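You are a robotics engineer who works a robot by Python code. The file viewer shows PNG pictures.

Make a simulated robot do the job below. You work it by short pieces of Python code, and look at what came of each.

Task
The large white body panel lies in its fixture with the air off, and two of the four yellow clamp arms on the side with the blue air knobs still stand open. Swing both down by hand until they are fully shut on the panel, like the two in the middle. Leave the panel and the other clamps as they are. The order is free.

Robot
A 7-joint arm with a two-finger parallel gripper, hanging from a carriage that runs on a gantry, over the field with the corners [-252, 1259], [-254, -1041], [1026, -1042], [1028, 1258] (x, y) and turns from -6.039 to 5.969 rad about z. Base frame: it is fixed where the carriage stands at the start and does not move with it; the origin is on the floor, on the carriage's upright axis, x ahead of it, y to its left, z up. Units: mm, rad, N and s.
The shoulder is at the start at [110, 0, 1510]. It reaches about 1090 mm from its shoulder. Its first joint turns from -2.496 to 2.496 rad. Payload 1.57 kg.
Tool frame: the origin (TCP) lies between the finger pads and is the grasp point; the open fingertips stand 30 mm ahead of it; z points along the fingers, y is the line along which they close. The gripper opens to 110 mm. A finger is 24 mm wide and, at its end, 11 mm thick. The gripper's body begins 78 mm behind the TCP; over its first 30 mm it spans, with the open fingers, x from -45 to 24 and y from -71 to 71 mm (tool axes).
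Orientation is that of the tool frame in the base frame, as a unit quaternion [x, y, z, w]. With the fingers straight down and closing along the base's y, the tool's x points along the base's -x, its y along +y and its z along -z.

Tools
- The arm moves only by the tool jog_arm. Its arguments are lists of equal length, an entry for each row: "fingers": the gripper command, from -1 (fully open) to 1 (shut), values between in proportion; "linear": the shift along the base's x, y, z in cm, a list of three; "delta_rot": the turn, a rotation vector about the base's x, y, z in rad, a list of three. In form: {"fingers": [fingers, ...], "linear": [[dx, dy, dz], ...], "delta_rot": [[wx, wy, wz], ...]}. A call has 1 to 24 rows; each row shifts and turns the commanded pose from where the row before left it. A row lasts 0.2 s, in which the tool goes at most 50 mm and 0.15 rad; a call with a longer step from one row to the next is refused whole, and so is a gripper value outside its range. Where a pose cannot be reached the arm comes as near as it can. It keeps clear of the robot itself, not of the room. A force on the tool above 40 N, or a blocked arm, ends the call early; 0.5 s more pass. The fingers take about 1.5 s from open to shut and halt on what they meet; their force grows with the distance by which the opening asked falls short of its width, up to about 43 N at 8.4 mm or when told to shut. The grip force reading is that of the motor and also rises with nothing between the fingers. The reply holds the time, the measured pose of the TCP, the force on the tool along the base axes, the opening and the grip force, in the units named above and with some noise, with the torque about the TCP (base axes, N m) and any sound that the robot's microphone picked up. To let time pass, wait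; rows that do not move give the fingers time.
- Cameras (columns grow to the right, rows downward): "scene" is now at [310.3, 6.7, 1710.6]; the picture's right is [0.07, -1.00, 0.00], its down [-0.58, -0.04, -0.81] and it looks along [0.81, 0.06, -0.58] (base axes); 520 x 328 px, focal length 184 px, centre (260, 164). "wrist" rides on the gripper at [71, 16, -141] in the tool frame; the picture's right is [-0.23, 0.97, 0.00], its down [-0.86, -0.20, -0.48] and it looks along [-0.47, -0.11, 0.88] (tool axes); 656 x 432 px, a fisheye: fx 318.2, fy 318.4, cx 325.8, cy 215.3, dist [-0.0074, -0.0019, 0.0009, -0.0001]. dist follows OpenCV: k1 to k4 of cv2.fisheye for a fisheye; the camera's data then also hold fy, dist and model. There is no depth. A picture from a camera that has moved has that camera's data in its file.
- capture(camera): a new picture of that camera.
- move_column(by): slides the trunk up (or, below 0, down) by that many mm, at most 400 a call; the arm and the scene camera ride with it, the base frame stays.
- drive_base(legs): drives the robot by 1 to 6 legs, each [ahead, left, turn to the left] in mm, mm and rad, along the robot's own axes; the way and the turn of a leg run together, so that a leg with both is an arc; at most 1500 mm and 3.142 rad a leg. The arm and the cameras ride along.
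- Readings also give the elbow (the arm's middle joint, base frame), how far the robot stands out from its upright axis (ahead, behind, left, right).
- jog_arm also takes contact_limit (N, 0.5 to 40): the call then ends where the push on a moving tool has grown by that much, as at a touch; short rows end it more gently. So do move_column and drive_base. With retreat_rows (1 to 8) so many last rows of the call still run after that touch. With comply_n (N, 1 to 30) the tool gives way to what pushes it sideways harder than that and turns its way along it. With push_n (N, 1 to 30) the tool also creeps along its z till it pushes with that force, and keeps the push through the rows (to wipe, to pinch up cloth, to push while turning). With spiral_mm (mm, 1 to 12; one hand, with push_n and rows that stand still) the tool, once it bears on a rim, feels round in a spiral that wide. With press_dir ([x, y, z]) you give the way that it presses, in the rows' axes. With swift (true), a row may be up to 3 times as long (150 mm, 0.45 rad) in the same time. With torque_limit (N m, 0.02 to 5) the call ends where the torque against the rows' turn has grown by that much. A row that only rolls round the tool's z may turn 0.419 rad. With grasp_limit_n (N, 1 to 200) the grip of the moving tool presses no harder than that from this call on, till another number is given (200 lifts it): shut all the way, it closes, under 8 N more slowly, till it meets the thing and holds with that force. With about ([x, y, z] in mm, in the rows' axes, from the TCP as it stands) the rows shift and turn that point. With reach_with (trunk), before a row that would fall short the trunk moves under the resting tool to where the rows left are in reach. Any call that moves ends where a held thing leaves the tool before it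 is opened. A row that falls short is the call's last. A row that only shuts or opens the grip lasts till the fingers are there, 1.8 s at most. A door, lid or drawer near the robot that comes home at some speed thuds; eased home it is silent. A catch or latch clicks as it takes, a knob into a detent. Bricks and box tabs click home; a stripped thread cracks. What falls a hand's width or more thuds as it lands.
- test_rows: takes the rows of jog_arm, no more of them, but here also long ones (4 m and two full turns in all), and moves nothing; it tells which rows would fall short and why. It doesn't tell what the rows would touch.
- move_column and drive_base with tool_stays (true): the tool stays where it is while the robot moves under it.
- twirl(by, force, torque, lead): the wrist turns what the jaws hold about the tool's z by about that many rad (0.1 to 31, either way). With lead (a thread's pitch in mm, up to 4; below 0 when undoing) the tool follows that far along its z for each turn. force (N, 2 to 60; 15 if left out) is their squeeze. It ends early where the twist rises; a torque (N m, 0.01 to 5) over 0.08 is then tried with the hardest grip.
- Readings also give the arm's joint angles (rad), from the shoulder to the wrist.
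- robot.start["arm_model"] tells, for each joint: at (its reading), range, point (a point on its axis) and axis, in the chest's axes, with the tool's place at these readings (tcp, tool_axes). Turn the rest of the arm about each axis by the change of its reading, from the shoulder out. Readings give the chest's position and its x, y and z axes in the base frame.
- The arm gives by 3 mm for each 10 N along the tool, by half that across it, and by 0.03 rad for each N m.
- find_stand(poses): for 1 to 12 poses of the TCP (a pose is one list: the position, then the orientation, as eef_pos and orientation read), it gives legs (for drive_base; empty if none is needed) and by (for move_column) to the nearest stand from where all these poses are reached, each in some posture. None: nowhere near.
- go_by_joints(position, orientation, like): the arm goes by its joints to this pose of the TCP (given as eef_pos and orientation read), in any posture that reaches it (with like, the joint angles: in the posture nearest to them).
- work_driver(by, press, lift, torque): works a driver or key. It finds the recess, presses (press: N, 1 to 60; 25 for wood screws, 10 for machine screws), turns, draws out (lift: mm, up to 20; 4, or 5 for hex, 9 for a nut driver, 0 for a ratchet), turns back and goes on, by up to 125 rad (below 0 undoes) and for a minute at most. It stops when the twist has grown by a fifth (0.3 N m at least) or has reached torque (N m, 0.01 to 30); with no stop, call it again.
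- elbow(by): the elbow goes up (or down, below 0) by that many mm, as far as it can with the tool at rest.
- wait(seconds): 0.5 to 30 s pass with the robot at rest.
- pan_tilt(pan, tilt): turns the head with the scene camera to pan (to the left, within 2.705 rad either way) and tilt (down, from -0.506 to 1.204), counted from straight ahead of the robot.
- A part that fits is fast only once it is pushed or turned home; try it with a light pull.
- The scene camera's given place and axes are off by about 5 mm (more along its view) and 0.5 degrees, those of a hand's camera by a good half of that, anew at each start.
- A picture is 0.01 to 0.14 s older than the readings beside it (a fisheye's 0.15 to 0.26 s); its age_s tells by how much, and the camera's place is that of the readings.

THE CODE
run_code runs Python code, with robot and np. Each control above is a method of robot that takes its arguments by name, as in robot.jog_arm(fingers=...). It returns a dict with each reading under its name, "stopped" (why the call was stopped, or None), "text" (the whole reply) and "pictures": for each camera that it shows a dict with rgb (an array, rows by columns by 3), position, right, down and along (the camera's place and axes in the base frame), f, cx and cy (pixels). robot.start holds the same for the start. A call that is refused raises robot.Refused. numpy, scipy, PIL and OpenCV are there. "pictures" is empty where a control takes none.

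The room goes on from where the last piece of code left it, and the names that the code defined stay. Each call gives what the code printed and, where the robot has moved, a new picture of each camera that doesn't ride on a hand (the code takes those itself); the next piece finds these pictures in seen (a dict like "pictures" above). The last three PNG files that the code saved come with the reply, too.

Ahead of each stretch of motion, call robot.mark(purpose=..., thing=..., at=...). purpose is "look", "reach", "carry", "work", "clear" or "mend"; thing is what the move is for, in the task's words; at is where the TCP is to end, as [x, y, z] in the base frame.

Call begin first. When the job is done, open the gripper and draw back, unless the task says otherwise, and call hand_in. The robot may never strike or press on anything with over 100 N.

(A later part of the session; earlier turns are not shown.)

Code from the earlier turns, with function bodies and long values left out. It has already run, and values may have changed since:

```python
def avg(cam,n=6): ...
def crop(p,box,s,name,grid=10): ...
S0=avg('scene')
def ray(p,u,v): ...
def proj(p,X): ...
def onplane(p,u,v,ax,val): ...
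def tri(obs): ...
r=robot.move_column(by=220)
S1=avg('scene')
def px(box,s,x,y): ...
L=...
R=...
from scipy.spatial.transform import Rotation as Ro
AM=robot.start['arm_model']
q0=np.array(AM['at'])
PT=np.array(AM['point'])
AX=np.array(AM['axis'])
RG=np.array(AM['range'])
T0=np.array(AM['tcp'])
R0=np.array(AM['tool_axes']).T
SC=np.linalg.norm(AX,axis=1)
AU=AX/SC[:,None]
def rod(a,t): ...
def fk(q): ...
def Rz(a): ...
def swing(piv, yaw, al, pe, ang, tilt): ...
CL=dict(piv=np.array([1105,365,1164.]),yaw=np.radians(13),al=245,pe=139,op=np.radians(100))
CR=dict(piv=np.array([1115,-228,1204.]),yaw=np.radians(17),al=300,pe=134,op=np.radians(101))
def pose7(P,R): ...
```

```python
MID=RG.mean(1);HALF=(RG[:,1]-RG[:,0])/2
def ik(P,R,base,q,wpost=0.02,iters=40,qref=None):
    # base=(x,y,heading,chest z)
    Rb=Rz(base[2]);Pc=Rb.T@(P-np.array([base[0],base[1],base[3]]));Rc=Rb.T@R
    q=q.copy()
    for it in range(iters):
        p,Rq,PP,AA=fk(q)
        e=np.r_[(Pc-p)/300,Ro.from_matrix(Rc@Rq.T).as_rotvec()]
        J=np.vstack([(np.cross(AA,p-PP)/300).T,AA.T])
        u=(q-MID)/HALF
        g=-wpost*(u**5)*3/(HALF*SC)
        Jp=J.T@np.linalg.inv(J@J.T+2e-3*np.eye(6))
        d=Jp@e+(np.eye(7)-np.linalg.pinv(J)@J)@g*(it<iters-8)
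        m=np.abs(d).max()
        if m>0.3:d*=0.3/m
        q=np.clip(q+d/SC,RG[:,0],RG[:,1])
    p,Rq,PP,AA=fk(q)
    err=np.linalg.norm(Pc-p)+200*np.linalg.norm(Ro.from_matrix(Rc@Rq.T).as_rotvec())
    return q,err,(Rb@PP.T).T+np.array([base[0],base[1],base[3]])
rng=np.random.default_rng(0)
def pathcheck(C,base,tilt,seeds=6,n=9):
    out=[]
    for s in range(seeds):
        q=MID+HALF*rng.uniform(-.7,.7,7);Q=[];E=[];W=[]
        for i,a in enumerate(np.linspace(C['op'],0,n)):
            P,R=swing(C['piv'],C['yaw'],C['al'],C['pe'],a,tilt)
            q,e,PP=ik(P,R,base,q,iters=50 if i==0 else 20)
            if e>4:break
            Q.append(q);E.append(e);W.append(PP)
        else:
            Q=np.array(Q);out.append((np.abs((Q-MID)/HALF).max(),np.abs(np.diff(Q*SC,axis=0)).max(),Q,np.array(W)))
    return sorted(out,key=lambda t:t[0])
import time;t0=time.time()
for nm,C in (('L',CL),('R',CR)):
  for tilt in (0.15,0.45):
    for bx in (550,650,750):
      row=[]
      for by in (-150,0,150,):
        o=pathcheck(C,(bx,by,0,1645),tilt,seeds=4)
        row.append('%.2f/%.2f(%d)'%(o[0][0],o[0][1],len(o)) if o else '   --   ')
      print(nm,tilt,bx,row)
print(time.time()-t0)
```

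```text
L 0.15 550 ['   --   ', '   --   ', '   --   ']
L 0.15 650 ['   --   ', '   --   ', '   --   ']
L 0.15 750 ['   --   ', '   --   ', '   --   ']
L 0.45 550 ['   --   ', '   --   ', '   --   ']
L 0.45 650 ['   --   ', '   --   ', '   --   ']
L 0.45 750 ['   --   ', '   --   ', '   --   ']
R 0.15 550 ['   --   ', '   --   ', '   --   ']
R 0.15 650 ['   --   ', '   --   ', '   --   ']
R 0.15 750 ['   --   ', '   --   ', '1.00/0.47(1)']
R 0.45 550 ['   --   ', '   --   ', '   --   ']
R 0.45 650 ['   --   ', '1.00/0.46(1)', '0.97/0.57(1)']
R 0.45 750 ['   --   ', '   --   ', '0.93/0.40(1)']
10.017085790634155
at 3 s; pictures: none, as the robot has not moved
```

```python
import os;print(os.cpu_count())
# batched FK / trajectory optimisation
def rodb(a,t):
    K=np.array([[0,-a[2],a[1]],[a[2],0,-a[0]],[-a[1],a[0],0]]);return np.eye(3)+np.sin(t)[:,None,None]*K+(1-np.cos(t))[:,None,None]*(K@K)
def fkb(Q):
    N=len(Q);R=np.tile(np.eye(3),(N,1,1));t=np.zeros((N,3));P=[];A=[]
    for i in range(7):
        P.append(R@PT[i]+t);A.append(R@AU[i])
        Ri=rodb(AU[i],(Q[:,i]-q0[i])*SC[i]);ti=PT[i]-Ri@PT[i]
        t=np.einsum('nij,nj->ni',R,ti)+t;R=R@Ri
    return R@T0+t,R@R0,np.stack(P,1),np.stack(A,1)
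def ikb(P,R,B,Q,iters=30,w=0.03):
    Rb=rodb(np.array([0,0,1.]),B[:,2]);o=B[:,[0,1,3]]
    Pc=np.einsum('nji,nj->ni',Rb,P-o);Rc=Rb.transpose(0,2,1)@R;Q=Q.copy()
    for it in range(iters):
        p,Rq,PP,AA=fkb(Q)
        e=np.c_[(Pc-p)/300,Ro.from_matrix(Rc@Rq.transpose(0,2,1)).as_rotvec()]
        J=np.concatenate([np.cross(AA,p[:,None]-PP)/300,AA],2).transpose(0,2,1)
        u=(Q-MID)/HALF
        Wd=1/(1+20*np.clip(np.abs(u)-0.8,0,1)*5)
        JW=J*Wd[:,None,:]
        Jp=JW.transpose(0,2,1)@np.linalg.inv(JW@J.transpose(0,2,1)+1e-3*np.eye(6))
        g=-w*(u**5)*6/(HALF*SC)*(it<iters-5)
        J2=J.transpose(0,2,1)@np.linalg.inv(J@J.transpose(0,2,1)+1e-5*np.eye(6))
        d=np.einsum('nij,nj->ni',Jp,e)+g-np.einsum('nij,nj->ni',J2@J,g)
        m=np.abs(d).max(1,keepdims=True);d*=np.minimum(1,0.3/np.maximum(m,1e-9))
        Q=np.clip(Q+d/SC,RG[:,0],RG[:,1])
    p,Rq,PP,AA=fkb(Q)
    err=np.linalg.norm(Pc-p,axis=1)+200*np.linalg.norm(Ro.from_matrix(Rc@Rq.transpose(0,2,1)).as_rotvec(),axis=1)
    return Q,err,np.einsum('nij,nkj->nki',Rb,PP)+o[:,None]
def search(C,B,T,n=9,Qs=None):
    N=len(B);Q=MID+HALF*rng.uniform(-.7,.7,(N,7)) if Qs is None else Qs;idx=np.arange(N);HQ=np.zeros((N,n,7));HW=np.zeros((N,n,7,3))
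    for i,a in enumerate(np.linspace(C['op'],0,n)):
        tu,inv=np.unique(T[idx],return_inverse=True)
        prs=[swing(C['piv'],C['yaw'],C['al'],C['pe'],a,t) for t in tu]
        P=np.array([p for p,_ in prs])[inv];R=np.array([p for _,p in prs])[inv]
        Q,e,W=ikb(P,R,B[idx],Q,iters=45 if i==0 else 16)
        HQ[idx,i]=Q;HW[idx,i]=W;ok=e<3;idx=idx[ok];Q=Q[ok]
        if len(idx)==0:break
    return idx,HQ,HW
res={}
t0=time.time()
for nm,C in (('L',CL),('R',CR)):
    N=12000
    B=np.c_[rng.uniform(400,1000,N),C['piv'][1]+rng.uniform(-750,600,N),rng.uniform(-1.2,1.2,N),rng.uniform(1550,1650,N)]
    T=rng.choice([0,0.15,0.3,0.45,0.6],N)
    idx,HQ,HW=search(C,B,T)
    mg=np.abs((HQ[idx]-MID)/HALF).max((1,2));st=np.abs(np.diff(HQ[idx]*SC,axis=1)).max((1,2))
    res[nm]=(B[idx],T[idx],HQ[idx],HW[idx],mg,st)
    print(nm,len(idx),time.time()-t0)
    for k in np.argsort(mg+0.2*st)[:22]:
        print(np.round(B[idx[k]]*[1,1,57.3,1]),T[idx[k]],'%.2f %.2f'%(mg[k],st[k]),np.round(np.degrees(HQ[idx[k],0]*SC)),np.round(np.degrees(HQ[idx[k],-1]*SC)))
```

```text
2
L 359 14.766728162765503
[ 751.  752.   14. 1607.] 0.6 0.79 0.32 [ 89.  28.  36.  70. -12.  89. 105.] [  33.   53.   40.   38. -127.   82.  117.]
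[ 961. -208.   29. 1599.] 0.6 0.81 0.36 [-60.  24. -40.  77.   9.  77. -96.] [  -7.   54.  -45.   33.  126.   78. -119.]
[ 734.  807.   -7. 1576.] 0.6 0.82 0.34 [ 68.  30.  36.  73. -14.  84. 107.] [  17.   62.   33.   30. -134.   81.  114.]
[ 970. -196.   22. 1567.] 0.6 0.82 0.32 [ -70.   26.  -42.   81.    9.   73. -100.] [ -16.   58.  -44.   35.  128.   82. -120.]
[ 793.  893.  -44. 1563.] 0.6 0.82 0.34 [ 37.  41.  28.  59. -21.  94. 111.] [ -15.   63.   32.   32. -134.   85.  113.]
[ 772.  867.  -51. 1646.] 0.6 0.82 0.32 [ 34.  30.  16.  64. -30.  96. 104.] [ -31.   52.   36.   31. -127.   75.  112.]
[ 676.  787.  -28. 1635.] 0.6 0.81 0.39 [37. 13. 41. 89. -7. 73. 91.] [ -14.   58.   32.   22. -133.   67.  116.]
[ 796.  792.  -13. 1620.] 0.45 0.83 0.32 [ 72.  30.  29.  70. -25.  97. 111.] [   5.   48.   46.   47. -128.   90.  121.]
[ 665.  772.   -3. 1645.] 0.6 0.83 0.36 [ 63.  24.  33.  68. -16.  87.  94.] [  18.   62.   24.   14. -136.   62.  110.]
[ 812.  805.  -22. 1591.] 0.6 0.84 0.30 [ 63.  26.  35.  80. -11.  87. 112.] [  -0.   45.   48.   60. -117.   92.  128.]
[ 732.  793.  -23. 1577.] 0.6 0.84 0.33 [ 50.  17.  46.  96.  -1.  70. 100.] [  -8.   57.   40.   39. -129.   83.  122.]
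[ 949. -261.   45. 1583.] 0.6 0.83 0.38 [-41.  26. -39.  77.  12.  73. -96.] [   5.   68.  -33.   12.  136.   68. -112.]
[ 744.  830.  -53. 1568.] 0.6 0.84 0.35 [ 18.  15.  49. 101.   2.  64.  96.] [ -38.   61.   37.   33. -133.   80.  121.]
[ 910.  -92.  -34. 1586.] 0.6 0.83 0.41 [-116.   14.  -51.   93.   -4.   62.  -86.] [ -66.   62.  -41.   22.  132.   72. -119.]
[ 908. -257.   52. 1628.] 0.6 0.82 0.47 [-29.  18. -39.  82.   9.  70. -86.] [  15.   65.  -30.    7.  135.   58. -112.]
[ 757.  823.  -51. 1595.] 0.6 0.85 0.36 [21. 14. 46. 96. -1. 70. 97.] [ -38.   53.   42.   40. -128.   81.  123.]
[ 955. -247.   66. 1611.] 0.6 0.83 0.43 [-17.  13. -47.  91.   1.  65. -86.] [  35.   56.  -43.   26.  129.   71. -120.]
[ 834.  896.  -63. 1613.] 0.45 0.86 0.33 [ 28.  38.  14.  63. -39. 100. 112.] [ -41.   57.   37.   32. -137.   84.  113.]
[ 773.  917.  -68. 1587.] 0.6 0.85 0.34 [ 10.  36.  22.  64. -27.  89. 106.] [ -38.   68.   21.   16. -140.   71.  110.]
[ 913. -172.   46. 1599.] 0.6 0.86 0.33 [ -79.   20.   39.   91.   80.   91. -120.] [   8.   50.  -31.   57.  137.   84. -140.]
[ 789.  875.  -65. 1638.] 0.45 0.85 0.36 [ 30.  29.   2.  78. -49.  94. 114.] [ -46.   58.   33.   24. -139.   75.  114.]
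[ 869.  763.   -5. 1616.] 0.6 0.86 0.33 [ 93.  31.  23.  70. -20. 100. 119.] [  24.   33.   51.   83. -107.   93.  139.]
R 225 27.636106491088867
[ 850.  260.  -37. 1613.] 0.6 0.84 0.32 [ 58.  40.  18.  78. -24.  86. 128.] [ -17.   52.   41.   51. -124.   92.  122.]
[ 735.  202.  -19. 1610.] 0.6 0.83 0.35 [ 60.  28.  33.  98. -14.  67. 117.] [  -3.   64.   30.   27. -137.   77.  117.]
[ 757.  227.  -46. 1631.] 0.6 0.84 0.34 [ 30.  22.  42.  99.  -5.  67. 109.] [ -34.   60.   34.   29. -134.   75.  119.]
[ 827.  158.   12. 1629.] 0.6 0.85 0.32 [ 98.  36.  32.  74. -13.  89. 122.] [  30.   48.   44.   54. -121.   90.  124.]
[ 850.  337.  -64. 1585.] 0.6 0.85 0.32 [ 27.  51.  12.  60. -31.  92. 122.] [ -34.   67.   24.   28. -139.   84.  112.]
[ 877.  341.  -59. 1559.] 0.6 0.87 0.30 [ 42.  56.   2.  56. -37.  94. 126.] [ -25.   67.   23.   37. -139.   93.  115.]
[ 759.  188.   19. 1584.] 0.6 0.86 0.35 [ 96.  47.  31.  61. -19.  88. 119.] [  47.   70.   21.   21. -142.   78.  112.]
[ 729.  186.  -20. 1586.] 0.6 0.86 0.37 [ 59.  26.  37. 109. -10.  57. 116.] [  -6.   65.   31.   29. -138.   79.  121.]
[ 731.  235.   -8. 1613.] 0.6 0.87 0.35 [ 70.  44.  26.  64. -23.  87. 115.] [  21.   70.   17.   14. -142.   70.  111.]
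[ 867.  323.  -54. 1555.] 0.6 0.87 0.32 [ 39.  53.  16.  61. -27.  90. 128.] [ -22.   67.   27.   39. -137.   94.  117.]
[ 853.  283.  -62. 1602.] 0.45 0.87 0.37 [ 20.  41.  37.  72. -18.  89. 123.] [ -43.   62.   34.   37. -141.   90.  119.]
[ 999. -753.   -1. 1554.] 0.6 0.87 0.36 [ -99.   31.  -46.   99.    6.   53. -109.] [ -45.   75.  -30.   13.  143.   72. -118.]
[ 787.  135.    7. 1648.] 0.45 0.87 0.36 [ 83.  27.  49.  80.  -6.  87. 113.] [  18.   52.   41.   43. -134.   87.  124.]
[ 887.  151.   15. 1600.] 0.6 0.88 0.33 [111.  42.  27.  73. -15.  90. 130.] [  39.   46.   47.   72. -114.  100.  134.]
[ 752.  229.    8. 1634.] 0.6 0.86 0.43 [108.  51.  -7.  44. -46. 100. 110.] [  41.   67.   16.   15. -141.   70.  107.]
[ 753.  166.   38. 1594.] 0.6 0.88 0.34 [117.  49.  24.  57. -25.  90. 116.] [  71.   74.   12.    9. -144.   69.  110.]
[ 769.  197.  -35. 1619.] 0.6 0.88 0.35 [ 45.  21.  45. 106.  -1.  64. 110.] [ -25.   55.   39.   42. -130.   83.  125.]
[ 858.  217.  -14. 1578.] 0.6 0.89 0.32 [ 99.  42. -12.  86. -45.  85. 142.] [   9.   55.   42.   59. -123.  100.  127.]
[ 749.  256.  -64. 1587.] 0.6 0.88 0.37 [  9.  26.  40. 105.  -9.  57. 112.] [ -45.   72.   20.   14. -144.   69.  118.]
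[ 772.  199.  -46. 1644.] 0.6 0.88 0.39 [ 44.  21.  13. 112. -32.  67. 128.] [ -38.   51.   40.   42. -128.   79.  126.]
[ 743.  156.   27. 1587.] 0.6 0.88 0.41 [ 91.  45.  47.  53.  -9.  92. 114.] [  53.   71.   20.   18. -142.   75.  113.]
[ 768.  170.    4. 1598.] 0.45 0.88 0.38 [ 79.  37.  47.  75. -11.  85. 119.] [  23.   65.   31.   30. -145.   85.  119.]
at 3 s; pictures: none, as the robot has not moved
```

```python
t0=time.time()
for nm,C in (('L',CL),('R',CR)):
    N=8000
    B=np.c_[rng.uniform(600,900,N),C['piv'][1]+rng.uniform(300,560,N),np.zeros(N),np.full(N,1645.)]
    T=rng.choice([0.45,0.55,0.65,0.75],N)
    Qs=np.radians([70,28,35,80,-12,80,105])/SC+rng.normal(0,0.2,(N,7))/SC
    idx,HQ,HW=search(C,B,T,Qs=Qs)
    mg=np.abs((HQ[idx]-MID)/HALF).max((1,2));st=np.abs(np.diff(HQ[idx]*SC,axis=1)).max((1,2))
    res[nm]=(B[idx],T[idx],HQ[idx],HW[idx],mg,st)
    print(nm,len(idx),time.time()-t0)
    for tl in (0.45,0.55,0.65,0.75):
        m=T[idx]==tl
        for k in np.where(m)[0][np.argsort((mg+0.2*st)[m])[:4]]:
            print(np.round(B[idx[k],:2]),T[idx[k]],'%.2f %.2f'%(mg[k],st[k]),np.round(np.degrees(HQ[idx[k],0]*SC)),np.round(np.degrees(HQ[idx[k],-1]*SC)))
    k=np.where(T[idx]==0.65)[0];k=k[np.argmin((mg+0.2*st)[k])]
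    print(np.round(np.degrees(HQ[idx[k]]*SC)));print(np.round(HW[idx[k]][:,[1,2,3,5]].reshape(9,-1)))
```

```text
L 4278 23.242010354995728
[750. 760.] 0.45 0.81 0.35 [ 82.  26.  27.  73. -28.  94. 107.] [  15.   50.   41.   35. -132.   80.  118.]
[749. 758.] 0.45 0.81 0.36 [ 81.  25.  29.  74. -26.  93. 106.] [  15.   50.   41.   35. -132.   80.  118.]
[748. 761.] 0.45 0.81 0.35 [ 82.  26.  28.  73. -28.  94. 106.] [  15.   51.   41.   34. -133.   80.  117.]
[745. 759.] 0.45 0.81 0.36 [ 79.  25.  31.  72. -25.  93. 105.] [  15.   51.   41.   34. -133.   80.  118.]
[735. 763.] 0.55 0.79 0.35 [ 79.  25.  27.  73. -23.  91. 104.] [  16.   50.   40.   35. -128.   77.  117.]
[727. 765.] 0.55 0.79 0.35 [ 77.  25.  28.  71. -22.  91. 102.] [  16.   52.   38.   32. -129.   75.  115.]
[727. 766.] 0.55 0.79 0.35 [ 81.  26.  22.  74. -27.  90. 105.] [  17.   52.   38.   32. -130.   75.  115.]
[723. 761.] 0.55 0.79 0.36 [ 77.  24.  29.  74. -21.  89. 102.] [  16.   52.   38.   32. -129.   75.  116.]
[712. 769.] 0.65 0.76 0.35 [ 78.  25.  22.  72. -22.  89. 102.] [  17.   52.   36.   31. -125.   72.  113.]
[708. 763.] 0.65 0.76 0.36 [ 75.  23.  27.  74. -17.  87.  99.] [  16.   51.   37.   31. -124.   72.  114.]
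[723. 767.] 0.65 0.77 0.34 [ 78.  25.  25.  72. -20.  90. 102.] [  17.   49.   39.   35. -122.   74.  115.]
[704. 768.] 0.65 0.77 0.35 [ 77.  24.  22.  74. -22.  88. 101.] [  17.   53.   35.   29. -126.   71.  113.]
[683. 766.] 0.75 0.74 0.35 [ 72.  23.  24.  73. -15.  86.  96.] [  18.   53.   33.   27. -121.   66.  110.]
[694. 770.] 0.75 0.74 0.35 [ 78.  24.  17.  74. -21.  86. 100.] [  18.   52.   34.   29. -120.   68.  110.]
[681. 764.] 0.75 0.74 0.36 [ 71.  23.  25.  73. -14.  85.  95.] [  18.   53.   33.   27. -121.   66.  110.]
[680. 769.] 0.75 0.74 0.35 [ 73.  24.  22.  72. -17.  86.  96.] [  19.   54.   31.   25. -122.   66.  109.]
[[  78.   25.   22.   72.  -22.   89.  102.]
 [  70.   21.   35.   90.  -24.   73.  104.]
 [  64.   20.   43.   99.  -31.   63.  110.]
 [  56.   21.   49.  102.  -43.   58.  118.]
 [  47.   25.   52.   97.  -58.   60.  126.]
 [  37.   31.   52.   86.  -73.   67.  130.]
 [  27.   37.   50.   70.  -89.   75.  127.]
 [  20.   45.   45.   50. -106.   77.  119.]
 [  17.   52.   36.   31. -125.   72.  113.]]
[[ 833.  719. 1526.  880.  678. 1419.  829.  492. 1259.  776.  289. 1210.]
 [ 839.  721. 1526.  889.  694. 1416.  813.  507. 1267.  794.  293. 1282.]
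 [ 845.  723. 1526.  897.  704. 1415.  814.  506. 1285.  826.  301. 1348.]
 [ 851.  727. 1526.  906.  712. 1417.  837.  498. 1306.  871.  311. 1406.]
 [ 857.  732. 1526.  919.  722. 1420.  882.  491. 1326.  928.  324. 1452.]
 [ 863.  739. 1526.  934.  734. 1425.  944.  495. 1345.  993.  339. 1485.]
 [ 868.  746. 1526.  949.  748. 1433. 1013.  514. 1366. 1063.  355. 1502.]
 [ 870.  752. 1526.  962.  760. 1443. 1076.  543. 1388. 1136.  372. 1503.]
 [ 871.  754. 1526.  971.  762. 1453. 1123.  568. 1406. 1206.  388. 1489.]]
R 4574 45.126182079315186
[803. 182.] 0.45 0.83 0.35 [ 89.  39.  26.  71. -26.  94. 122.] [  16.   54.   39.   39. -135.   87.  118.]
[819. 184.] 0.45 0.83 0.34 [ 92.  41.  22.  69. -28.  97. 124.] [  17.   52.   41.   43. -133.   89.  119.]
[820. 184.] 0.45 0.83 0.34 [ 93.  41.  21.  70. -29.  97. 124.] [  17.   52.   41.   44. -133.   90.  119.]
[800. 181.] 0.45 0.83 0.35 [ 88.  39.  27.  72. -25.  94. 122.] [  16.   55.   39.   38. -135.   86.  118.]
[783. 190.] 0.55 0.81 0.32 [ 85.  38.  26.  72. -22.  90. 119.] [  17.   55.   37.   35. -132.   82.  116.]
[805. 195.] 0.55 0.81 0.32 [ 90.  41.  21.  67. -25.  94. 121.] [  18.   53.   39.   41. -129.   85.  117.]
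[787. 188.] 0.55 0.81 0.32 [ 85.  37.  27.  72. -20.  90. 119.] [  17.   54.   38.   37. -131.   83.  116.]
[806. 194.] 0.55 0.81 0.32 [ 90.  40.  21.  69. -25.  94. 122.] [  18.   52.   40.   41. -128.   85.  117.]
[779. 206.] 0.65 0.78 0.32 [ 86.  40.  21.  67. -22.  91. 117.] [  21.   55.   34.   35. -127.   79.  113.]
[784. 206.] 0.65 0.78 0.31 [ 87.  40.  21.  66. -22.  91. 118.] [  20.   54.   35.   36. -126.   80.  113.]
[774. 201.] 0.65 0.78 0.32 [ 85.  38.  22.  71. -20.  88. 117.] [  20.   55.   34.   34. -127.   79.  113.]
[773. 199.] 0.65 0.78 0.32 [ 82.  37.  27.  70. -17.  88. 116.] [  19.   55.   35.   35. -127.   79.  114.]
[758. 207.] 0.75 0.75 0.31 [ 81.  36.  24.  70. -14.  85. 113.] [  21.   56.   32.   32. -123.   75.  111.]
[756. 210.] 0.75 0.76 0.31 [ 82.  37.  21.  70. -17.  85. 114.] [  22.   57.   30.   31. -124.   74.  110.]
[777. 215.] 0.75 0.76 0.31 [ 87.  39.  17.  66. -20.  89. 116.] [  23.   54.   33.   36. -121.   77.  111.]
[763. 218.] 0.75 0.76 0.31 [ 86.  40.  16.  65. -21.  88. 115.] [  24.   57.   30.   31. -124.   75.  109.]
[[  86.   40.   21.   67.  -22.   91.  117.]
 [  76.   37.   35.   81.  -23.   79.  119.]
 [  67.   37.   44.   90.  -30.   72.  123.]
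 [  59.   39.   48.   92.  -43.   71.  129.]
 [  49.   42.   50.   88.  -58.   75.  133.]
 [  39.   46.   49.   78.  -75.   82.  133.]
 [  30.   51.   45.   65.  -93.   87.  127.]
 [  24.   53.   40.   50. -111.   86.  119.]
 [  21.   55.   34.   35. -127.   79.  113.]]
[[ 892.  155. 1526.  936.   83. 1435.  867. -131. 1322.  786. -329. 1299.]
 [ 901.  157. 1526.  956.   97. 1432.  870. -117. 1332.  814. -320. 1372.]
 [ 908.  159. 1526.  970.  108. 1432.  886. -113. 1349.  856. -307. 1437.]
 [ 915.  162. 1526.  986.  119. 1434.  922. -115. 1367.  911. -290. 1490.]
 [ 922.  167. 1526. 1003.  133. 1439.  978. -112. 1385.  976. -270. 1530.]
 [ 928.  174. 1526. 1019.  150. 1445. 1044.  -97. 1402. 1047. -249. 1554.]
 [ 933.  180. 1526. 1031.  168. 1451. 1106.  -69. 1414. 1122. -226. 1561.]
 [ 935.  185. 1526. 1037.  181. 1456. 1155.  -38. 1420. 1197. -203. 1551.]
 [ 936.  188. 1526. 1041.  189. 1459. 1191.   -8. 1421. 1267. -181. 1524.]]
at 3 s; pictures: none, as the robot has not moved
```

```python
for k,(a,b) in {'mrknee':((548,275),(535,305)),'mrtip':((505,104),(502,106)),'mlknee':((222,368),(247,390)),'mltip':((180,181),(208,175)),'mr pivL':((467,580),(465,573)),'mrbolt':((547,312),(535,340))}.items():
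    print(k,*tri([(S0,*px((215,105),10,*a)),(S1,*px((215,135),10,*b))]))
TILT=0.65
h=np.radians(-55);BL=np.array([825-110*np.cos(h),767-110*np.sin(h),h,1645.])
def pre(C,tilt,back=110,along=-30):
    return swing(C['piv'],C['yaw'],C['al']+along,C['pe']+back,C['op'],tilt)
P,R=pre(CL,TILT)
Qs=np.radians([[23,25,22,72,-22,89,102]])/SC
Q,e,W=ikb(P[None],R[None],BL[None],Qs,iters=60)
print(BL,P,np.degrees(Q*SC),e,W)
qpre=Q[0]
p,Rq,_,_=fk(qpre);Prel=p+np.array([0,0,1645.]);print(Prel,Rq)
qa=np.array(r['joint angles'])
for t in np.linspace(0,1,9):
    p_,_,PP,_=fk(qa+(qpre-qa)*t);print(p_+[0,0,1645],PP[5]+[0,0,1645])
# arc leg
def leg(dx,dy,th):
    if abs(th)<1e-6:return [dx,dy,0.]
    V=np.array([[np.sin(th),-(1-np.cos(th))],[1-np.cos(th),np.sin(th)]])/th
    a=np.linalg.solve(V,[dx,dy]);return [float(a[0]),float(a[1]),float(th)]
lg=leg(BL[0],BL[1],h);print(lg)
for t in np.linspace(.125,1,8):
    th=h*t;V=np.array([[np.sin(th),-(1-np.cos(th))],[1-np.cos(th),np.sin(th)]])/th
    b=V@(np.array(lg[:2])*t);print(b,Rz(th)@Prel+np.r_[b,0])
```

```text
mrknee [1216.9   24.3 1272.9] [array([-0.1,  0. ]), array([0.1, 0. ])]
mrtip [1439.7   57.8 1283. ] [array([0.1, 0. ]), array([-0.1, -0. ])]
mlknee [1167.4  195.6 1236.2] [array([-0.1,  0. ]), array([ 0.1, -0. ])]
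mltip [1397.3  262.2 1242.7] [array([0., 0.]), array([-0.,  0.])]
mr pivL [1124.8   60.7 1134.6] [array([-0.,  0.]), array([ 0., -0.])]
mrbolt [1198.5   23.6 1260.1] [array([-0.1,  0. ]), array([0.1, 0. ])]
[ 761.9  857.1   -1.  1645. ] [ 829.7  301.4 1332.5] [[ 51.8  43.   -4.7  26.4 -50.3 117.   88.6]] [59.6] [[[ 825.   767.  1730. ]
  [ 810.2  718.1 1526.5]
  [ 823.3  630.  1440.1]
  [ 776.6  409.3 1329.2]
  [ 763.6  349.7 1306.4]
  [ 669.8  278.9 1196. ]
  [ 710.5  283.  1239.9]]]
[ 498.5 -268.7 1366.5] [[ 0.4 -0.9  0.3]
 [ 0.6  0.5  0.6]
 [-0.7  0.   0.7]]
[ 500.5  423.9 1220.2] [ 501.1  424.1 1453.2]
[ 667.7  373.4 1193.2] [ 579.   344.  1406.6]
[ 805.3  275.8 1203.7] [ 637.4  244.2 1362.1]
[ 889.2  151.2 1241.2] [ 671.3  130.  1320.9]
[ 909.5   23.4 1290.3] [ 677.1    7.9 1284. ]
[ 869.3  -88.9 1335.9] [ 653.3 -114.4 1252.3]
[ 779.  -175.4 1366.5] [ 600.5 -229.1 1226.6]
[ 651.5 -234.4 1376.4] [ 521.5 -328.8 1207.7]
[ 498.5 -268.7 1366.5] [ 420.8 -407.1 1196. ]
[291.10016851698987, 1155.9457969852187, -0.9599310885968813]
[ 45. 142.] [ 507.7 -184.4 1366.5]
[106.6 277.5] [ 526.9 -101.9 1366.5]
[184.  404.7] [ 555.9  -22.3 1366.5]
[276.1 521.8] [ 594.2   53.3 1366.5]
[381.5 626.9] [ 641.3  123.7 1366.5]
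[498.8 718.7] [ 696.4  188.1 1366.5]
[626.2 795.8] [ 758.9  245.3 1366.5]
[761.9 857.1] [ 827.8  294.7 1366.5]
at 3 s; pictures: none, as the robot has not moved
```

```python
def fullpath(C,tilt,back=85,dal=0,dt=0.25,n=8):
    ps=[swing(C['piv'],C['yaw'],C['al']+dal,C['pe']+back,C['op'],tilt-dt),swing(C['piv'],C['yaw'],C['al']+dal/2,C['pe']+back/2,C['op'],tilt-dt/2)]
    ps+=[swing(C['piv'],C['yaw'],C['al'],C['pe'],a,tilt) for a in np.linspace(C['op'],-0.03,n)]
    ps+=[swing(C['piv'],C['yaw'],C['al']-60,C['pe']+80,0,tilt)]
    return ps
def search2(ps,B,Q):
    N=len(B);idx=np.arange(N);n=len(ps);HQ=np.zeros((N,n,7));HW=np.zeros((N,n,7,3))
    for i,(P,R) in enumerate(ps):
        Q,e,W=ikb(np.tile(P,(len(idx),1)),np.tile(R,(len(idx),1,1)),B[idx],Q,iters=40 if i==0 else 16)
        HQ[idx,i]=Q;HW[idx,i]=W;ok=e<3;idx=idx[ok];Q=Q[ok]
        if len(idx)==0:break
    return idx,HQ,HW
for tilt in (0.55,0.7):
  for dt in (0,0.3):
    N=1500
    B=np.c_[rng.uniform(620,800,N),rng.uniform(650,850,N),np.zeros(N),rng.choice([1645.,1600,1560],N)]
    Qs=np.radians([70,28,30,70,-20,90,100])/SC+rng.normal(0,0.15,(N,7))/SC
    idx,HQ,HW=search2(fullpath(CL,tilt,dt=dt),B,Qs)
    mg=np.abs((HQ[idx]-MID)/HALF).max((1,2));st=np.abs(np.diff(HQ[idx]*SC,axis=1)).max((1,2))
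    print('tilt',tilt,'dt',dt,len(idx))
    for zz in (1645,1600,1560):
        m=B[idx,3]==zz
        for k in np.where(m)[0][np.argsort((mg+0.1*st)[m])[:2]]:
            print(np.round(B[idx[k]]),'%.2f %.2f'%(mg[k],st[k]),np.round(np.degrees(HQ[idx[k],0]*SC)),np.round(np.degrees(HQ[idx[k],-2]*SC)))
```

```text
tilt 0.55 dt 0 1054
[ 684.  720.    0. 1645.] 0.82 0.48 [ 82.  21.  29.  76. -20.  93. 104.] [  10.   54.   37.   26. -134.   70.  119.]
[ 684.  730.    0. 1645.] 0.82 0.47 [ 84.  24.  26.  72. -23.  96. 105.] [  12.   55.   35.   24. -135.   69.  117.]
[ 718.  760.    0. 1600.] 0.83 0.40 [ 89.  32.  22.  68. -26.  97. 113.] [  16.   59.   36.   29. -136.   78.  117.]
[ 711.  754.    0. 1600.] 0.83 0.40 [ 86.  30.  27.  71. -22.  95. 111.] [  15.   59.   36.   28. -136.   77.  118.]
[ 740.  771.    0. 1560.] 0.84 0.40 [ 91.  36.  24.  71. -24.  94. 119.] [  19.   62.   37.   32. -137.   85.  118.]
[ 734.  766.    0. 1560.] 0.84 0.40 [ 88.  34.  30.  72. -19.  92. 117.] [  18.   62.   37.   32. -138.   84.  118.]
tilt 0.55 dt 0.3 1083
[ 680.  717.    0. 1645.] 0.82 0.48 [ 81.  22.  37.  78. -30.  95. 106.] [  10.   54.   36.   25. -134.   69.  119.]
[ 673.  712.    0. 1645.] 0.83 0.49 [ 79.  20.  39.  81. -27.  92. 105.] [   9.   55.   36.   24. -135.   68.  120.]
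[ 705.  742.    0. 1600.] 0.83 0.42 [ 85.  32.  34.  74. -31.  98. 114.] [  14.   58.   37.   29. -136.   77.  119.]
[ 700.  747.    0. 1600.] 0.84 0.41 [ 86.  33.  30.  74. -35.  97. 114.] [  15.   60.   35.   26. -137.   75.  118.]
[ 718.  754.    0. 1560.] 0.84 0.40 [ 87.  36.  33.  76. -31.  96. 120.] [  16.   63.   36.   30. -139.   82.  119.]
[ 712.  748.    0. 1560.] 0.85 0.40 [ 86.  34.  36.  79. -29.  93. 119.] [  16.   63.   36.   29. -139.   82.  120.]
tilt 0.7 dt 0 1107
[ 664.  729.    0. 1645.] 0.78 0.48 [ 82.  21.  23.  76. -18.  91. 102.] [  12.   54.   34.   25. -126.   64.  115.]
[ 651.  731.    0. 1645.] 0.78 0.47 [ 82.  21.  19.  78. -21.  89. 103.] [  14.   57.   30.   20. -128.   62.  113.]
[ 699.  765.    0. 1600.] 0.78 0.39 [ 87.  30.  21.  71. -19.  92. 110.] [  18.   57.   35.   29. -128.   73.  115.]
[ 700.  764.    0. 1600.] 0.79 0.39 [ 85.  29.  23.  70. -18.  92. 109.] [  17.   57.   35.   30. -127.   73.  115.]
[ 713.  777.    0. 1560.] 0.80 0.40 [ 84.  33.  29.  71. -13.  88. 112.] [  21.   62.   34.   31. -131.   79.  116.]
[ 723.  789.    0. 1560.] 0.80 0.40 [ 89.  37.  21.  66. -19.  92. 115.] [  23.   62.   33.   31. -131.   79.  115.]
tilt 0.7 dt 0.3 1100
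[ 651.  730.    0. 1645.] 0.79 0.47 [ 79.  23.  30.  76. -28.  92. 104.] [  13.   57.   30.   20. -128.   62.  113.]
[ 645.  732.    0. 1645.] 0.79 0.46 [ 78.  23.  30.  75. -28.  92. 103.] [  15.   58.   28.   18. -129.   60.  112.]
[ 678.  752.    0. 1600.] 0.79 0.41 [ 81.  29.  33.  73. -25.  93. 110.] [  16.   59.   33.   26. -129.   70.  115.]
[ 676.  745.    0. 1600.] 0.79 0.42 [ 78.  27.  37.  75. -22.  91. 108.] [  15.   58.   34.   27. -129.   70.  116.]
[ 700.  765.    0. 1560.] 0.80 0.40 [ 84.  34.  33.  74. -25.  91. 116.] [  19.   62.   34.   30. -131.   77.  117.]
[ 699.  772.    0. 1560.] 0.81 0.40 [ 85.  37.  30.  71. -28.  93. 116.] [  20.   63.   32.   28. -132.   76.  116.]
at 3 s; pictures: none, as the robot has not moved
```

```python
BL=np.array([782-110*np.cos(h),728-110*np.sin(h),h,1645.])
ps=fullpath(CL,TILT,back=90,dt=0.0)
idx,HQ,HW=search2(ps,BL[None],np.radians([[27,21,25,76,-18,91,102]])/SC)
print(idx,np.round(np.degrees(HQ[0]*SC)));print(ps[0][0])
qpre=HQ[0,0];p,Rq,_,_=fk(qpre);Prel=p+np.array([0,0,1645.]);print(Prel)
robot.mark(purpose="reach",thing="left open yellow clamp arm",at=[float(v) for v in Prel])
try:
    r=robot.go_by_joints(position=[float(v) for v in Prel],orientation=[float(v) for v in Ro.from_matrix(Rq).as_quat()],like=[float(v) for v in qpre])
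    print(r['text']);print(np.degrees(np.array(r['joint angles'])*SC))
except robot.Refused as e: print('refused',e)
```

```text
[0] [[  29.   22.   22.   75.  -21.   93.  105.]
 [  24.   17.   24.   86.  -19.   83.  101.]
 [  19.   14.   25.   94.  -19.   74.   98.]
 [  12.   12.   36.  109.  -27.   58.  104.]
 [   3.   13.   46.  114.  -38.   48.  114.]
 [  -8.   17.   53.  110.  -54.   46.  126.]
 [ -21.   23.   55.   98.  -71.   55.  135.]
 [ -34.   32.   54.   77.  -86.   66.  134.]
 [ -43.   43.   48.   50. -106.   72.  124.]
 [ -44.   54.   35.   25. -128.   66.  116.]
 [ -47.   56.   51.   34. -121.   82.  118.]]
[ 843.8  304.7 1365.5]
[ 492.2 -192.2 1365.5]
refused it found no way there; nothing moved
at 3 s; pictures: scene
```

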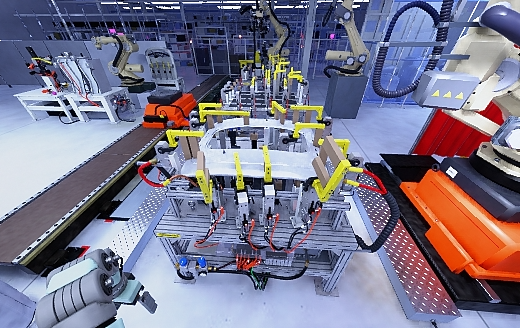

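```python
def cur(r): return np.array(r['eef_pos']),Ro.from_quat(r['orientation']).as_matrix()
def rows(start,ps,f=-1):
    P,R=start;L=[];D=[]
    for p,Rr in ps:
        L.append([float(v) for v in (p-P)/10]);D.append([float(v) for v in Ro.from_matrix(Rr@R.T).as_rotvec()]);P,R=p,Rr
    return dict(fingers=[float(v) for v in np.broadcast_to(f,len(L))],linear=L,delta_rot=D)
def torel(ps,B,Bnow=(0,0,0)):
    Rb=Rz(Bnow[2]-B[2]);return [(Rb@(p-np.array([B[0],B[1],0]))+np.array([Bnow[0],Bnow[1],0]),Rb@R) for p,R in ps]
rel=torel(ps,BL)
t=robot.test_rows(**rows(cur(r),rel));print(t)
t=robot.test_rows(**rows(cur(r),rel[:1]));print(t['text'])
```

```text
{'stopped': None, 'text': 'would fall short: row 1, 2, 3, 4, 5, 6, 7, 8, 9, 11 (row 1: joint 3, 4 at its end (1 is at the shoulder); short by 499.0 mm and 2.007 rad; another posture of the arm reaches the last pose; with reach_with the robot looks for a place from which the rows are in reach)', 'would fall short': 'row 1, 2, 3, 4, 5, 6, 7, 8, 9, 11 (row 1: joint 3, 4 at its end (1 is at the shoulder); short by 499.0 mm and 2.007 rad; another posture of the arm reaches the last pose; with reach_with the robot looks for a place from which the rows are in reach)', 'pictures': {}}
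would fall short: row 1 (row 1: joint 3, 4 at its end (1 is at the shoulder); short by 499.0 mm and 2.007 rad; the last pose is in reach with the trunk moved by -100.0 mm; with reach_with the robot looks for a place from which the rows are in reach)
at 3 s; pictures: scene
```

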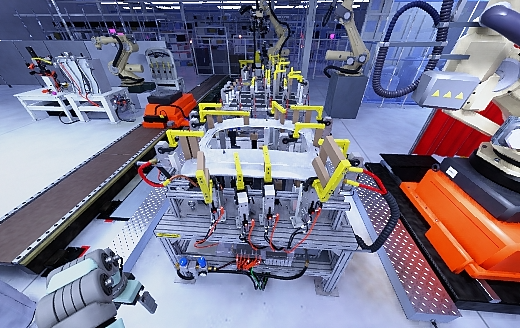

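```python
print(robot.find_stand(poses=[pose7(*rel[0])])['text'])
print(robot.find_stand(poses=[pose7(*p_) for p_ in rel])['text'])
ch=np.array([0,0,1645.])
def jpath(qa,qb,n): 
    return [(fk(qa+(qb-qa)*t)[0]+ch,fk(qa+(qb-qa)*t)[1]) for t in np.linspace(0,1,n+1)[1:]]
jp=jpath(qa,qpre,13)
print(np.round([p for p,_ in jp]))
print(robot.test_rows(**rows(cur(r),jp))['text'])
print(robot.test_rows(**rows(cur(r),jp+rel[1:]))['text'])
```

```text
legs: []
by: -100.0
legs: []
by: -100.0
[[ 592.  406. 1187.]
 [ 681.  366. 1168.]
 [ 760.  306. 1161.]
 [ 823.  229. 1168.]
 [ 863.  143. 1188.]
 [ 879.   55. 1217.]
 [ 871.  -26. 1253.]
 [ 839.  -93. 1291.]
 [ 790. -144. 1326.]
 [ 726. -176. 1354.]
 [ 653. -191. 1371.]
 [ 574. -195. 1375.]
 [ 492. -192. 1366.]]
would fall short: row 7, 8, 9, 10, 11, 12, 13 (row 7: joint 7 at its end (1 is at the shoulder); short by 24.0 mm and 0.07 rad; the last pose is in reach with the trunk moved by -100.0 mm; with reach_with the robot looks for a place from which the rows are in reach)
would fall short: row 7, 8, 9, 10, 11, 12, 13, 14, 15, 16, 17, 18, 19, 20 (row 7: joint 7 at its end (1 is at the shoulder); short by 24.0 mm and 0.07 rad; another posture of the arm reaches the last pose; with reach_with the robot looks for a place from which the rows are in reach)
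at 3 s; pictures: scene
```

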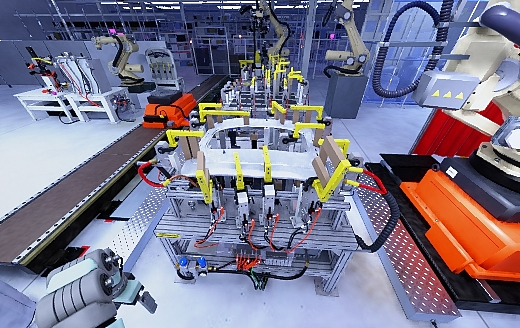

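```python
t0=time.time()
def fs(P,R):
    return robot.find_stand(poses=[pose7(P,R)])['text'].replace('\n',' ')
for p_ in rel: print(np.round(p_[0]),fs(*p_))
print(time.time()-t0)
def fq(qd):
    p,Rq,_,_=fk(np.radians(qd)/SC);return fs(p+ch,Rq)
qd=np.degrees(qpre*SC)
for j,vals in ((6,(-75,0,60,150)),(5,(50,70,110)),(0,(-30,0,60,90)),(1,(0,40)),(3,(50,100))):
    for v in vals:
        q_=qd.copy();q_[j]=v;print(j+1,v,fq(q_))
```

```text
[ 492. -192. 1366.] legs: [] by: -100.0
[ 509. -151. 1373.] legs: [] by: -100.0
[ 525. -110. 1381.] legs: [] by: 0.0
[ 548.  -54. 1419.] legs: [] by: 0.0
[ 573.    9. 1441.] legs: [] by: 0.0
[ 600.   75. 1445.] legs: [] by: 0.0
[ 626.  139. 1431.] legs: [] by: 0.0
[ 650.  199. 1400.] legs: [] by: 0.0
[ 671.  249. 1354.] legs: [] by: 0.0
[ 686.  287. 1296.] legs: [] by: 0.0
[ 662.  228. 1383.] legs: [] by: 0.0
4.135765075683594
7 -75 legs: [] by: -100.0
7 0 legs: [] by: -100.0
7 60 legs: [] by: -100.0
7 150 legs: [] by: -100.0
6 50 legs: [] by: -100.0
6 70 legs: [] by: -100.0
6 110 legs: [] by: -200.0
1 -30 legs: [] by: -100.0
1 0 legs: [] by: -100.0
1 60 legs: [] by: -100.0
1 90 legs: [] by: -100.0
2 0 legs: [] by: -100.0
2 40 legs: [] by: -100.0
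4 50 legs: [] by: -100.0
4 100 legs: [] by: -200.0
at 3 s; pictures: scene
```

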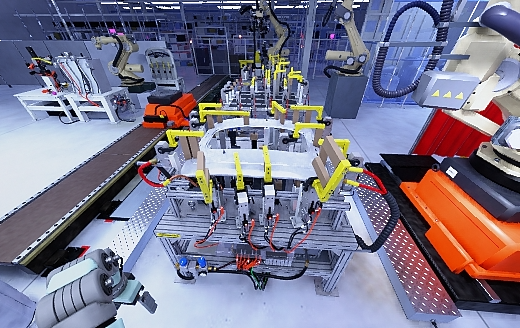

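```python
HJ=[0,1,1,1,2,2,3,3,3,3,4,5,5,5,6]
HZ=np.array([85,0,-65,-130,-195,-260,-325,-390,-455,-520,-585,-645,-710,-775,-835.])
HA=np.array([[0,0,-1],[0,-1,0],[-1,0,0],[0,-1,0],[0,0,-1],[0,-1,0],[0,0,-1.]])
TZ=-1008.;RZ0=np.diag([-1,1,-1.])
def fkb2(Q):
    N=len(Q);R=np.tile(np.eye(3),(N,1,1));p=np.tile([110,0,85.],(N,1));P=[];A=[];z=85.
    RJ=[rodb(HA[j],Q[:,j]) for j in range(7)]
    for j,hz in zip(HJ,HZ):
        p=p+R[:,:,2]*(hz-z);z=hz;P.append(p);A.append(R@HA[j]);R=R@RJ[j]
    return p+R[:,:,2]*(TZ-z),R@RZ0,np.stack(P,1),np.stack(A,1)
def fk(q): return [a[0] for a in fkb2(np.array(q)[None])]
p,Rq,PP,AA=fk(q0);print(p,T0);print(np.round(Rq,3));print(PP[[0,3,5,9,10,13,14]]-PT);print(PP[6:10]+[0,0,1426])
GM=np.zeros((15,7));GM[np.arange(15),HJ]=1;GM=GM/SC
def ikb(P,R,B,Q,iters=30,w=0.03):
    Rb=rodb(np.array([0,0,1.]),B[:,2]);o=B[:,[0,1,3]]
    Pc=np.einsum('nji,nj->ni',Rb,P-o);Rc=Rb.transpose(0,2,1)@R;Q=Q.copy()
    for it in range(iters):
        p,Rq,PP,AA=fkb2(Q)
        e=np.c_[(Pc-p)/300,Ro.from_matrix(Rc@Rq.transpose(0,2,1)).as_rotvec()]
        J=np.concatenate([np.cross(AA,p[:,None]-PP)/300,AA],2).transpose(0,2,1)@GM
        u=(Q-MID)/HALF
        Wd=1/(1+100*np.clip(np.abs(u)-0.8,0,1))
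        JW=J*Wd[:,None,:]
        Jp=JW.transpose(0,2,1)@np.linalg.inv(JW@J.transpose(0,2,1)+1e-3*np.eye(6))
        g=-w*(u**5)*6/(HALF*SC)*(it<iters-5)
        J2=J.transpose(0,2,1)@np.linalg.inv(J@J.transpose(0,2,1)+1e-5*np.eye(6))
        d=np.einsum('nij,nj->ni',Jp,e)+g-np.einsum('nij,nj->ni',J2@J,g)
        m=np.abs(d).max(1,keepdims=True);d*=np.minimum(1,0.3/np.maximum(m,1e-9))
        Q=np.clip(Q+d/SC,RG[:,0],RG[:,1])
    p,Rq,PP,AA=fkb2(Q)
    err=np.linalg.norm(Pc-p,axis=1)+200*np.linalg.norm(Ro.from_matrix(Rc@Rq.transpose(0,2,1)).as_rotvec(),axis=1)
    return Q,err,np.einsum('nij,nkj->nki',Rb,PP)+o[:,None]
def search2(ps,B,Q):
    N=len(B);idx=np.arange(N);n=len(ps);HQ=np.zeros((N,n,7));HW=np.zeros((N,n,15,3))
    for i,(P,R) in enumerate(ps):
        Q,e,W=ikb(np.tile(P,(len(idx),1)),np.tile(R,(len(idx),1,1)),B[idx],Q,iters=40 if i==0 else 16)
        HQ[idx,i]=Q;HW[idx,i]=W;ok=e<3;idx=idx[ok];Q=Q[ok]
        if len(idx)==0:break
    return idx,HQ,HW
t0=time.time()
for tilt in (0.3,0.6):
    N=14000
    B=np.c_[rng.uniform(400,1000,N),365+rng.uniform(-700,600,N),rng.uniform(-.8,.8,N),rng.uniform(1450,1650,N)]
    idx,HQ,HW=search2(fullpath(CL,tilt,dt=0.1),B,MID+HALF*rng.uniform(-.7,.7,(N,7)))
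    mg=np.abs((HQ[idx]-MID)/HALF).max((1,2));st=np.abs(np.diff(HQ[idx]*SC,axis=1)).max((1,2))
    print('tilt',tilt,len(idx),time.time()-t0)
    for k in np.argsort(mg+0.1*st)[:16]:
        print(np.round(B[idx[k]]*[1,1,57.3,1]),'%.2f %.2f'%(mg[k],st[k]),np.round(np.degrees(HQ[idx[k],0]*SC)),np.round(np.degrees(HQ[idx[k],-2]*SC)))
```

```text
[ 501.3  423.2 -423.5] [ 501.5  423.4 -424.6]
[[-1.  0.  0.]
 [ 0.  1.  0.]
 [-0.  0. -1.]]
[[ 0.   0.   0. ]
 [-0.1  0.   0.2]
 [-0.3 -0.1  0.5]
 [-0.6 -0.7  0.4]
 [-0.6 -0.7  0.4]
 [-0.2 -0.3  1.1]
 [-0.2 -0.4  1.1]]
[[ 254.   110.5 1212.6]
 [ 274.8  172.1 1210. ]
 [ 304.7  229.1 1219.2]
 [ 341.9  278.2 1239.6]]
tilt 0.3 74 12.545316934585571
[ 561.  770.  -23. 1568.] 0.98 0.71 [  76.   26.    9.   78.  125. -106.  -68.] [  5.  93.   2.  17.  10. -99. -39.]
[ 720. -160.   21. 1564.] 0.98 0.75 [-107.   17.   -0.   93. -120. -104.   62.] [-28.  95.  -1.  15.  -9. -98.  35.]
[ 775. -207.   27. 1569.] 0.98 0.72 [ -87.   26.  -25.   73. -138. -103.   73.] [ -26.   92.   -2.   21.  -11. -101.   40.]
[ 758. -210.   44. 1581.] 0.98 0.75 [ -79.   20.   -9.   85. -126. -103.   68.] [ -6.  93.  -2.  16. -10. -96.  37.]
[ 761. -175.   38. 1637.] 0.99 0.62 [-54.   8. -54.  65.  15. 101. -87.] [   7.   78.  -29.   34.  163.  102. -140.]
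[ 832. -212.   29. 1582.] 1.00 0.61 [ -88.   33.  -26.   58. -137. -114.   76.] [ -10.   81.  -29.   41.  -19. -113.   46.]
[ 521.  645.    1. 1556.] 0.98 0.79 [ 95.  12.  16. 102. 132. -93. -63.] [  21.   92.    2.   23.    9. -102.  -32.]
[ 751. -150.   30. 1646.] 1.00 0.62 [-63.   6. -54.  67.  15. 101. -86.] [   3.   75.  -34.   38.  160.  104. -141.]
[ 577.  794.  -28. 1643.] 0.99 0.70 [  58.   28.   26.   55.  134. -113.  -86.] [ -2.  84.   5.  22.  11. -95. -42.]
[ 606.  675.   34. 1579.] 1.00 0.64 [ 113.   26.   41.   62.  151. -108.  -79.] [  50.   82.   22.   40.   16. -112.  -43.]
[ 632.  666.   42. 1626.] 1.00 0.63 [ 125.   28.   36.   51.  143. -117.  -84.] [  54.   74.   31.   44.   22. -110.  -44.]
[ 558.  639.   10. 1552.] 1.00 0.63 [109.  15.  15.  98. 134. -98. -62.] [  13.   85.   30.   39.   15. -113.  -38.]
[ 764. -180.   31. 1647.] 1.00 0.64 [-55.  11. -56.  55.  15. 106. -85.] [  -2.   79.  -26.   30.  164.   99. -138.]
[ 743. -143.   35. 1617.] 1.00 0.64 [-73.   8. -42.  85.  26.  96. -97.] [  10.   77.  -34.   41.  161.  108. -143.]
[ 576.  672.   -3. 1591.] 1.00 0.64 [  94.   15.   20.   88.  136. -104.  -69.] [  -4.   76.   38.   47.   22. -114.  -38.]
[ 686. -120.   21. 1648.] 0.99 0.71 [ -88.    5.  -31.   89. -143.  -94.   84.] [-19.  83.  -8.  24. -10. -94.  33.]
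tilt 0.6 553 24.80567979812622
[ 555.   49.  -23. 1646.] 0.87 0.74 [-119.  -15.   -7.  101. -136.  -87.   98.] [-43.  73. -22.  34. -21. -79.  25.]
[ 417.  370.   32. 1641.] 0.84 1.05 [ 56. -28.  48. 105.  21.  61.  28.] [ 34.  89.   3.   3.  11. -61. -20.]
[ 421.  440.    7. 1642.] 0.87 0.78 [ 35. -28.  53. 102.  23.  66.  31.] [ -2.  78.  20.  25.  17. -74. -24.]
[ 508.   -5.   39. 1635.] 0.86 0.94 [-24. -26. -30. 112.   9.  59. -48.] [ 18.  85.  -9.  12. -11. -66.  19.]
[ 464.  546.   23. 1649.] 0.89 0.68 [ 94.  -0.  16.  83. 145. -92. -98.] [ 25.  75.  24.  29.  25. -79. -35.]
[ 692. -131.    9. 1647.] 0.90 0.57 [-38. -14. -62.  41. -29. 104. -62.] [ -18.   68.  -39.   41.  143.   88. -140.]
[ 703. -133.    2. 1638.] 0.90 0.53 [-81.  10. -41.  54.  11. 103. -79.] [ -27.   70.  -38.   39.  144.   89. -138.]
[ 677. -189.   19. 1616.] 0.89 0.70 [ -84.   16.  -16.   67. -143.  -98.   92.] [-24.  84. -15.  19. -24. -79.  43.]
[ 445.  496.   35. 1600.] 0.88 0.84 [111.  -5.   2. 100. 130. -86. -86.] [ 42.  86.  12.  18.  18. -76. -31.]
[ 563.  -48.   32. 1645.] 0.89 0.73 [ -67.  -16.   -5.  102. -134.  -89.   96.] [  8.  72. -17.  38. -19. -81.  24.]
[ 678. -157.   22. 1638.] 0.90 0.62 [-39.  -5. -56.  54. -14.  97. -66.] [  -4.   74.  -36.   32.  148.   85. -138.]
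[ 707. -178.   14. 1628.] 0.90 0.59 [-51.   8. -54.  40.  -5. 106. -75.] [ -18.   77.  -34.   28.  148.   85. -133.]
[ 530.  108.  -27. 1643.] 0.89 0.73 [-79. -33. -55. 105. -27.  67. -26.] [-39.  73. -26.  34. -20. -78.  21.]
[ 523.   21.   -8. 1602.] 0.88 0.88 [-100.  -17.   -5.  113. -134.  -76.   93.] [-34.  84. -12.  21. -14. -75.  24.]
[ 712. -195.   44. 1617.] 0.91 0.56 [-34.   3. -48.  64.   2.  94. -75.] [  17.   73.  -37.   38.  147.   89. -140.]
[ 494.  635.   36. 1594.] 0.89 0.77 [114.  18.  13.  69. 141. -96. -88.] [ 58.  90.   9.  11.  22. -77. -44.]
at 3 s; pictures: none, as the robot has not moved
```

```python
def inline(C,d,lat,z):
    s=np.array([np.cos(C['yaw']),np.sin(C['yaw'])]);n=np.array([-s[1],s[0]])
    xy=C['piv'][:2]-d*s+lat*n
    return [xy[0],xy[1],C['yaw'],z]
for nm,C in (('L',CL),('R',CR)):
  for tilt in (0.5,0.6,0.7):
    B=np.array([inline(C,d,0,z) for d in range(520,800,20) for z in (1500,1550,1600,1645)])
    Qs=np.tile(np.radians([0,-35,0,120,0,50,0])/SC,(len(B),1))
    idx,HQ,HW=search2(fullpath(C,tilt,dt=0.2,n=10),B,Qs)
    mg=np.abs((HQ[idx]-MID)/HALF).max((1,2));st=np.abs(np.diff(HQ[idx]*SC,axis=1)).max((1,2))
    print(nm,'tilt',tilt,len(idx))
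    for k in np.argsort(mg+0.1*st)[:4]:
        print(np.round(B[idx[k]]*[1,1,57.3,1]),'%.2f %.2f'%(mg[k],st[k]),np.round(np.degrees(HQ[idx[k],0]*SC)),np.round(np.degrees(HQ[idx[k],2]*SC)),np.round(np.degrees(HQ[idx[k],-2]*SC)))
# planar reach of the single poses
for nm,C in (('L',CL),('R',CR)):
  for tilt in (0.3,0.7):
   for a in (100,75,50,25,0):
    ds=np.arange(300,1100,20);P,R=swing(C['piv'],C['yaw'],C['al'],C['pe'],np.radians(a),tilt)
    ok=np.zeros(len(ds),bool)
    for seed in ([0,-35,0,120,0,50,0],[0,80,0,0,0,-50,0],[0,30,0,100,0,-50,0]):
        Q,e,W=ikb(np.tile(P,(len(ds),1)),np.tile(R,(len(ds),1,1)),np.array([inline(C,d,0,1645) for d in ds]),np.tile(np.radians(seed)/SC,(len(ds),1)),iters=50,w=0)
        ok|=e<3
    print(nm,tilt,a,ds[ok].min() if ok.any() else None,ds[ok].max() if ok.any() else None)
```

```text
L tilt 0.5 0
L tilt 0.6 3
[ 423.  208.   13. 1645.] 0.94 1.03 [ -0. -43.  -0. 128.  -0.  38.  -0.] [ -0. -22.  -0. 108.  -0.  49.  -0.] [ -0.  85.  -0.  11.  -0. -63.   0.]
[ 442.  212.   13. 1645.] 0.98 0.75 [ -0. -47.  -0. 129.  -0.  40.  -0.] [ -0. -25.  -0. 110.  -0.  49.  -0.] [ -0.  73.  -0.  36.  -0. -77.   0.]
[ 423.  208.   13. 1600.] 1.00 0.89 [ -0. -45.  -0. 140.  -0.  28.  -0.] [ -0. -23.  -0. 119.  -0.  38.  -0.] [ -0.  85.  -0.  19.  -0. -71.   0.]
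L tilt 0.7 9
[ 403.  203.   13. 1645.] 0.84 1.04 [  0. -36.   0. 119.   0.  46.   0.] [ -0. -14.  -0.  96.   0.  58.   0.] [ -0.  83.   0.  10.   0. -55.  -0.]
[ 423.  208.   13. 1645.] 0.88 0.76 [ -0. -39.  -0. 120.  -0.  47.  -0.] [ -0. -18.  -0.  99.  -0.  59.  -0.] [ -0.  72.  -0.  35.  -0. -69.   0.]
[ 442.  212.   13. 1645.] 0.92 0.65 [ -0. -43.  -0. 122.  -0.  49.  -0.] [ -0. -21.  -0. 102.  -0.  59.  -0.] [ -0.  65.  -0.  50.  -0. -76.   0.]
[ 403.  203.   13. 1600.] 0.90 0.88 [  0. -38.   0. 131.   0.  36.   0.] [ -0. -16.  -0. 108.   0.  48.   0.] [ -0.  83.   0.  19.   0. -64.  -0.]
R tilt 0.5 0
R tilt 0.6 0
R tilt 0.7 0
L 0.3 100 480 1080
L 0.3 75 760 1080
L 0.3 50 680 1000
L 0.3 25 500 820
L 0.3 0 300 640
L 0.7 100 320 1000
L 0.7 75 600 1060
L 0.7 50 640 1000
L 0.7 25 560 880
L 0.7 0 480 720
R 0.3 100 760 1080
R 0.3 75 780 1080
R 0.3 50 640 960
R 0.3 25 440 760
R 0.3 0 540 580
R 0.7 100 420 1080
R 0.7 75 680 1080
R 0.7 50 640 980
R 0.7 25 520 840
R 0.7 0 360 680
at 3 s; pictures: none, as the robot has not moved
```

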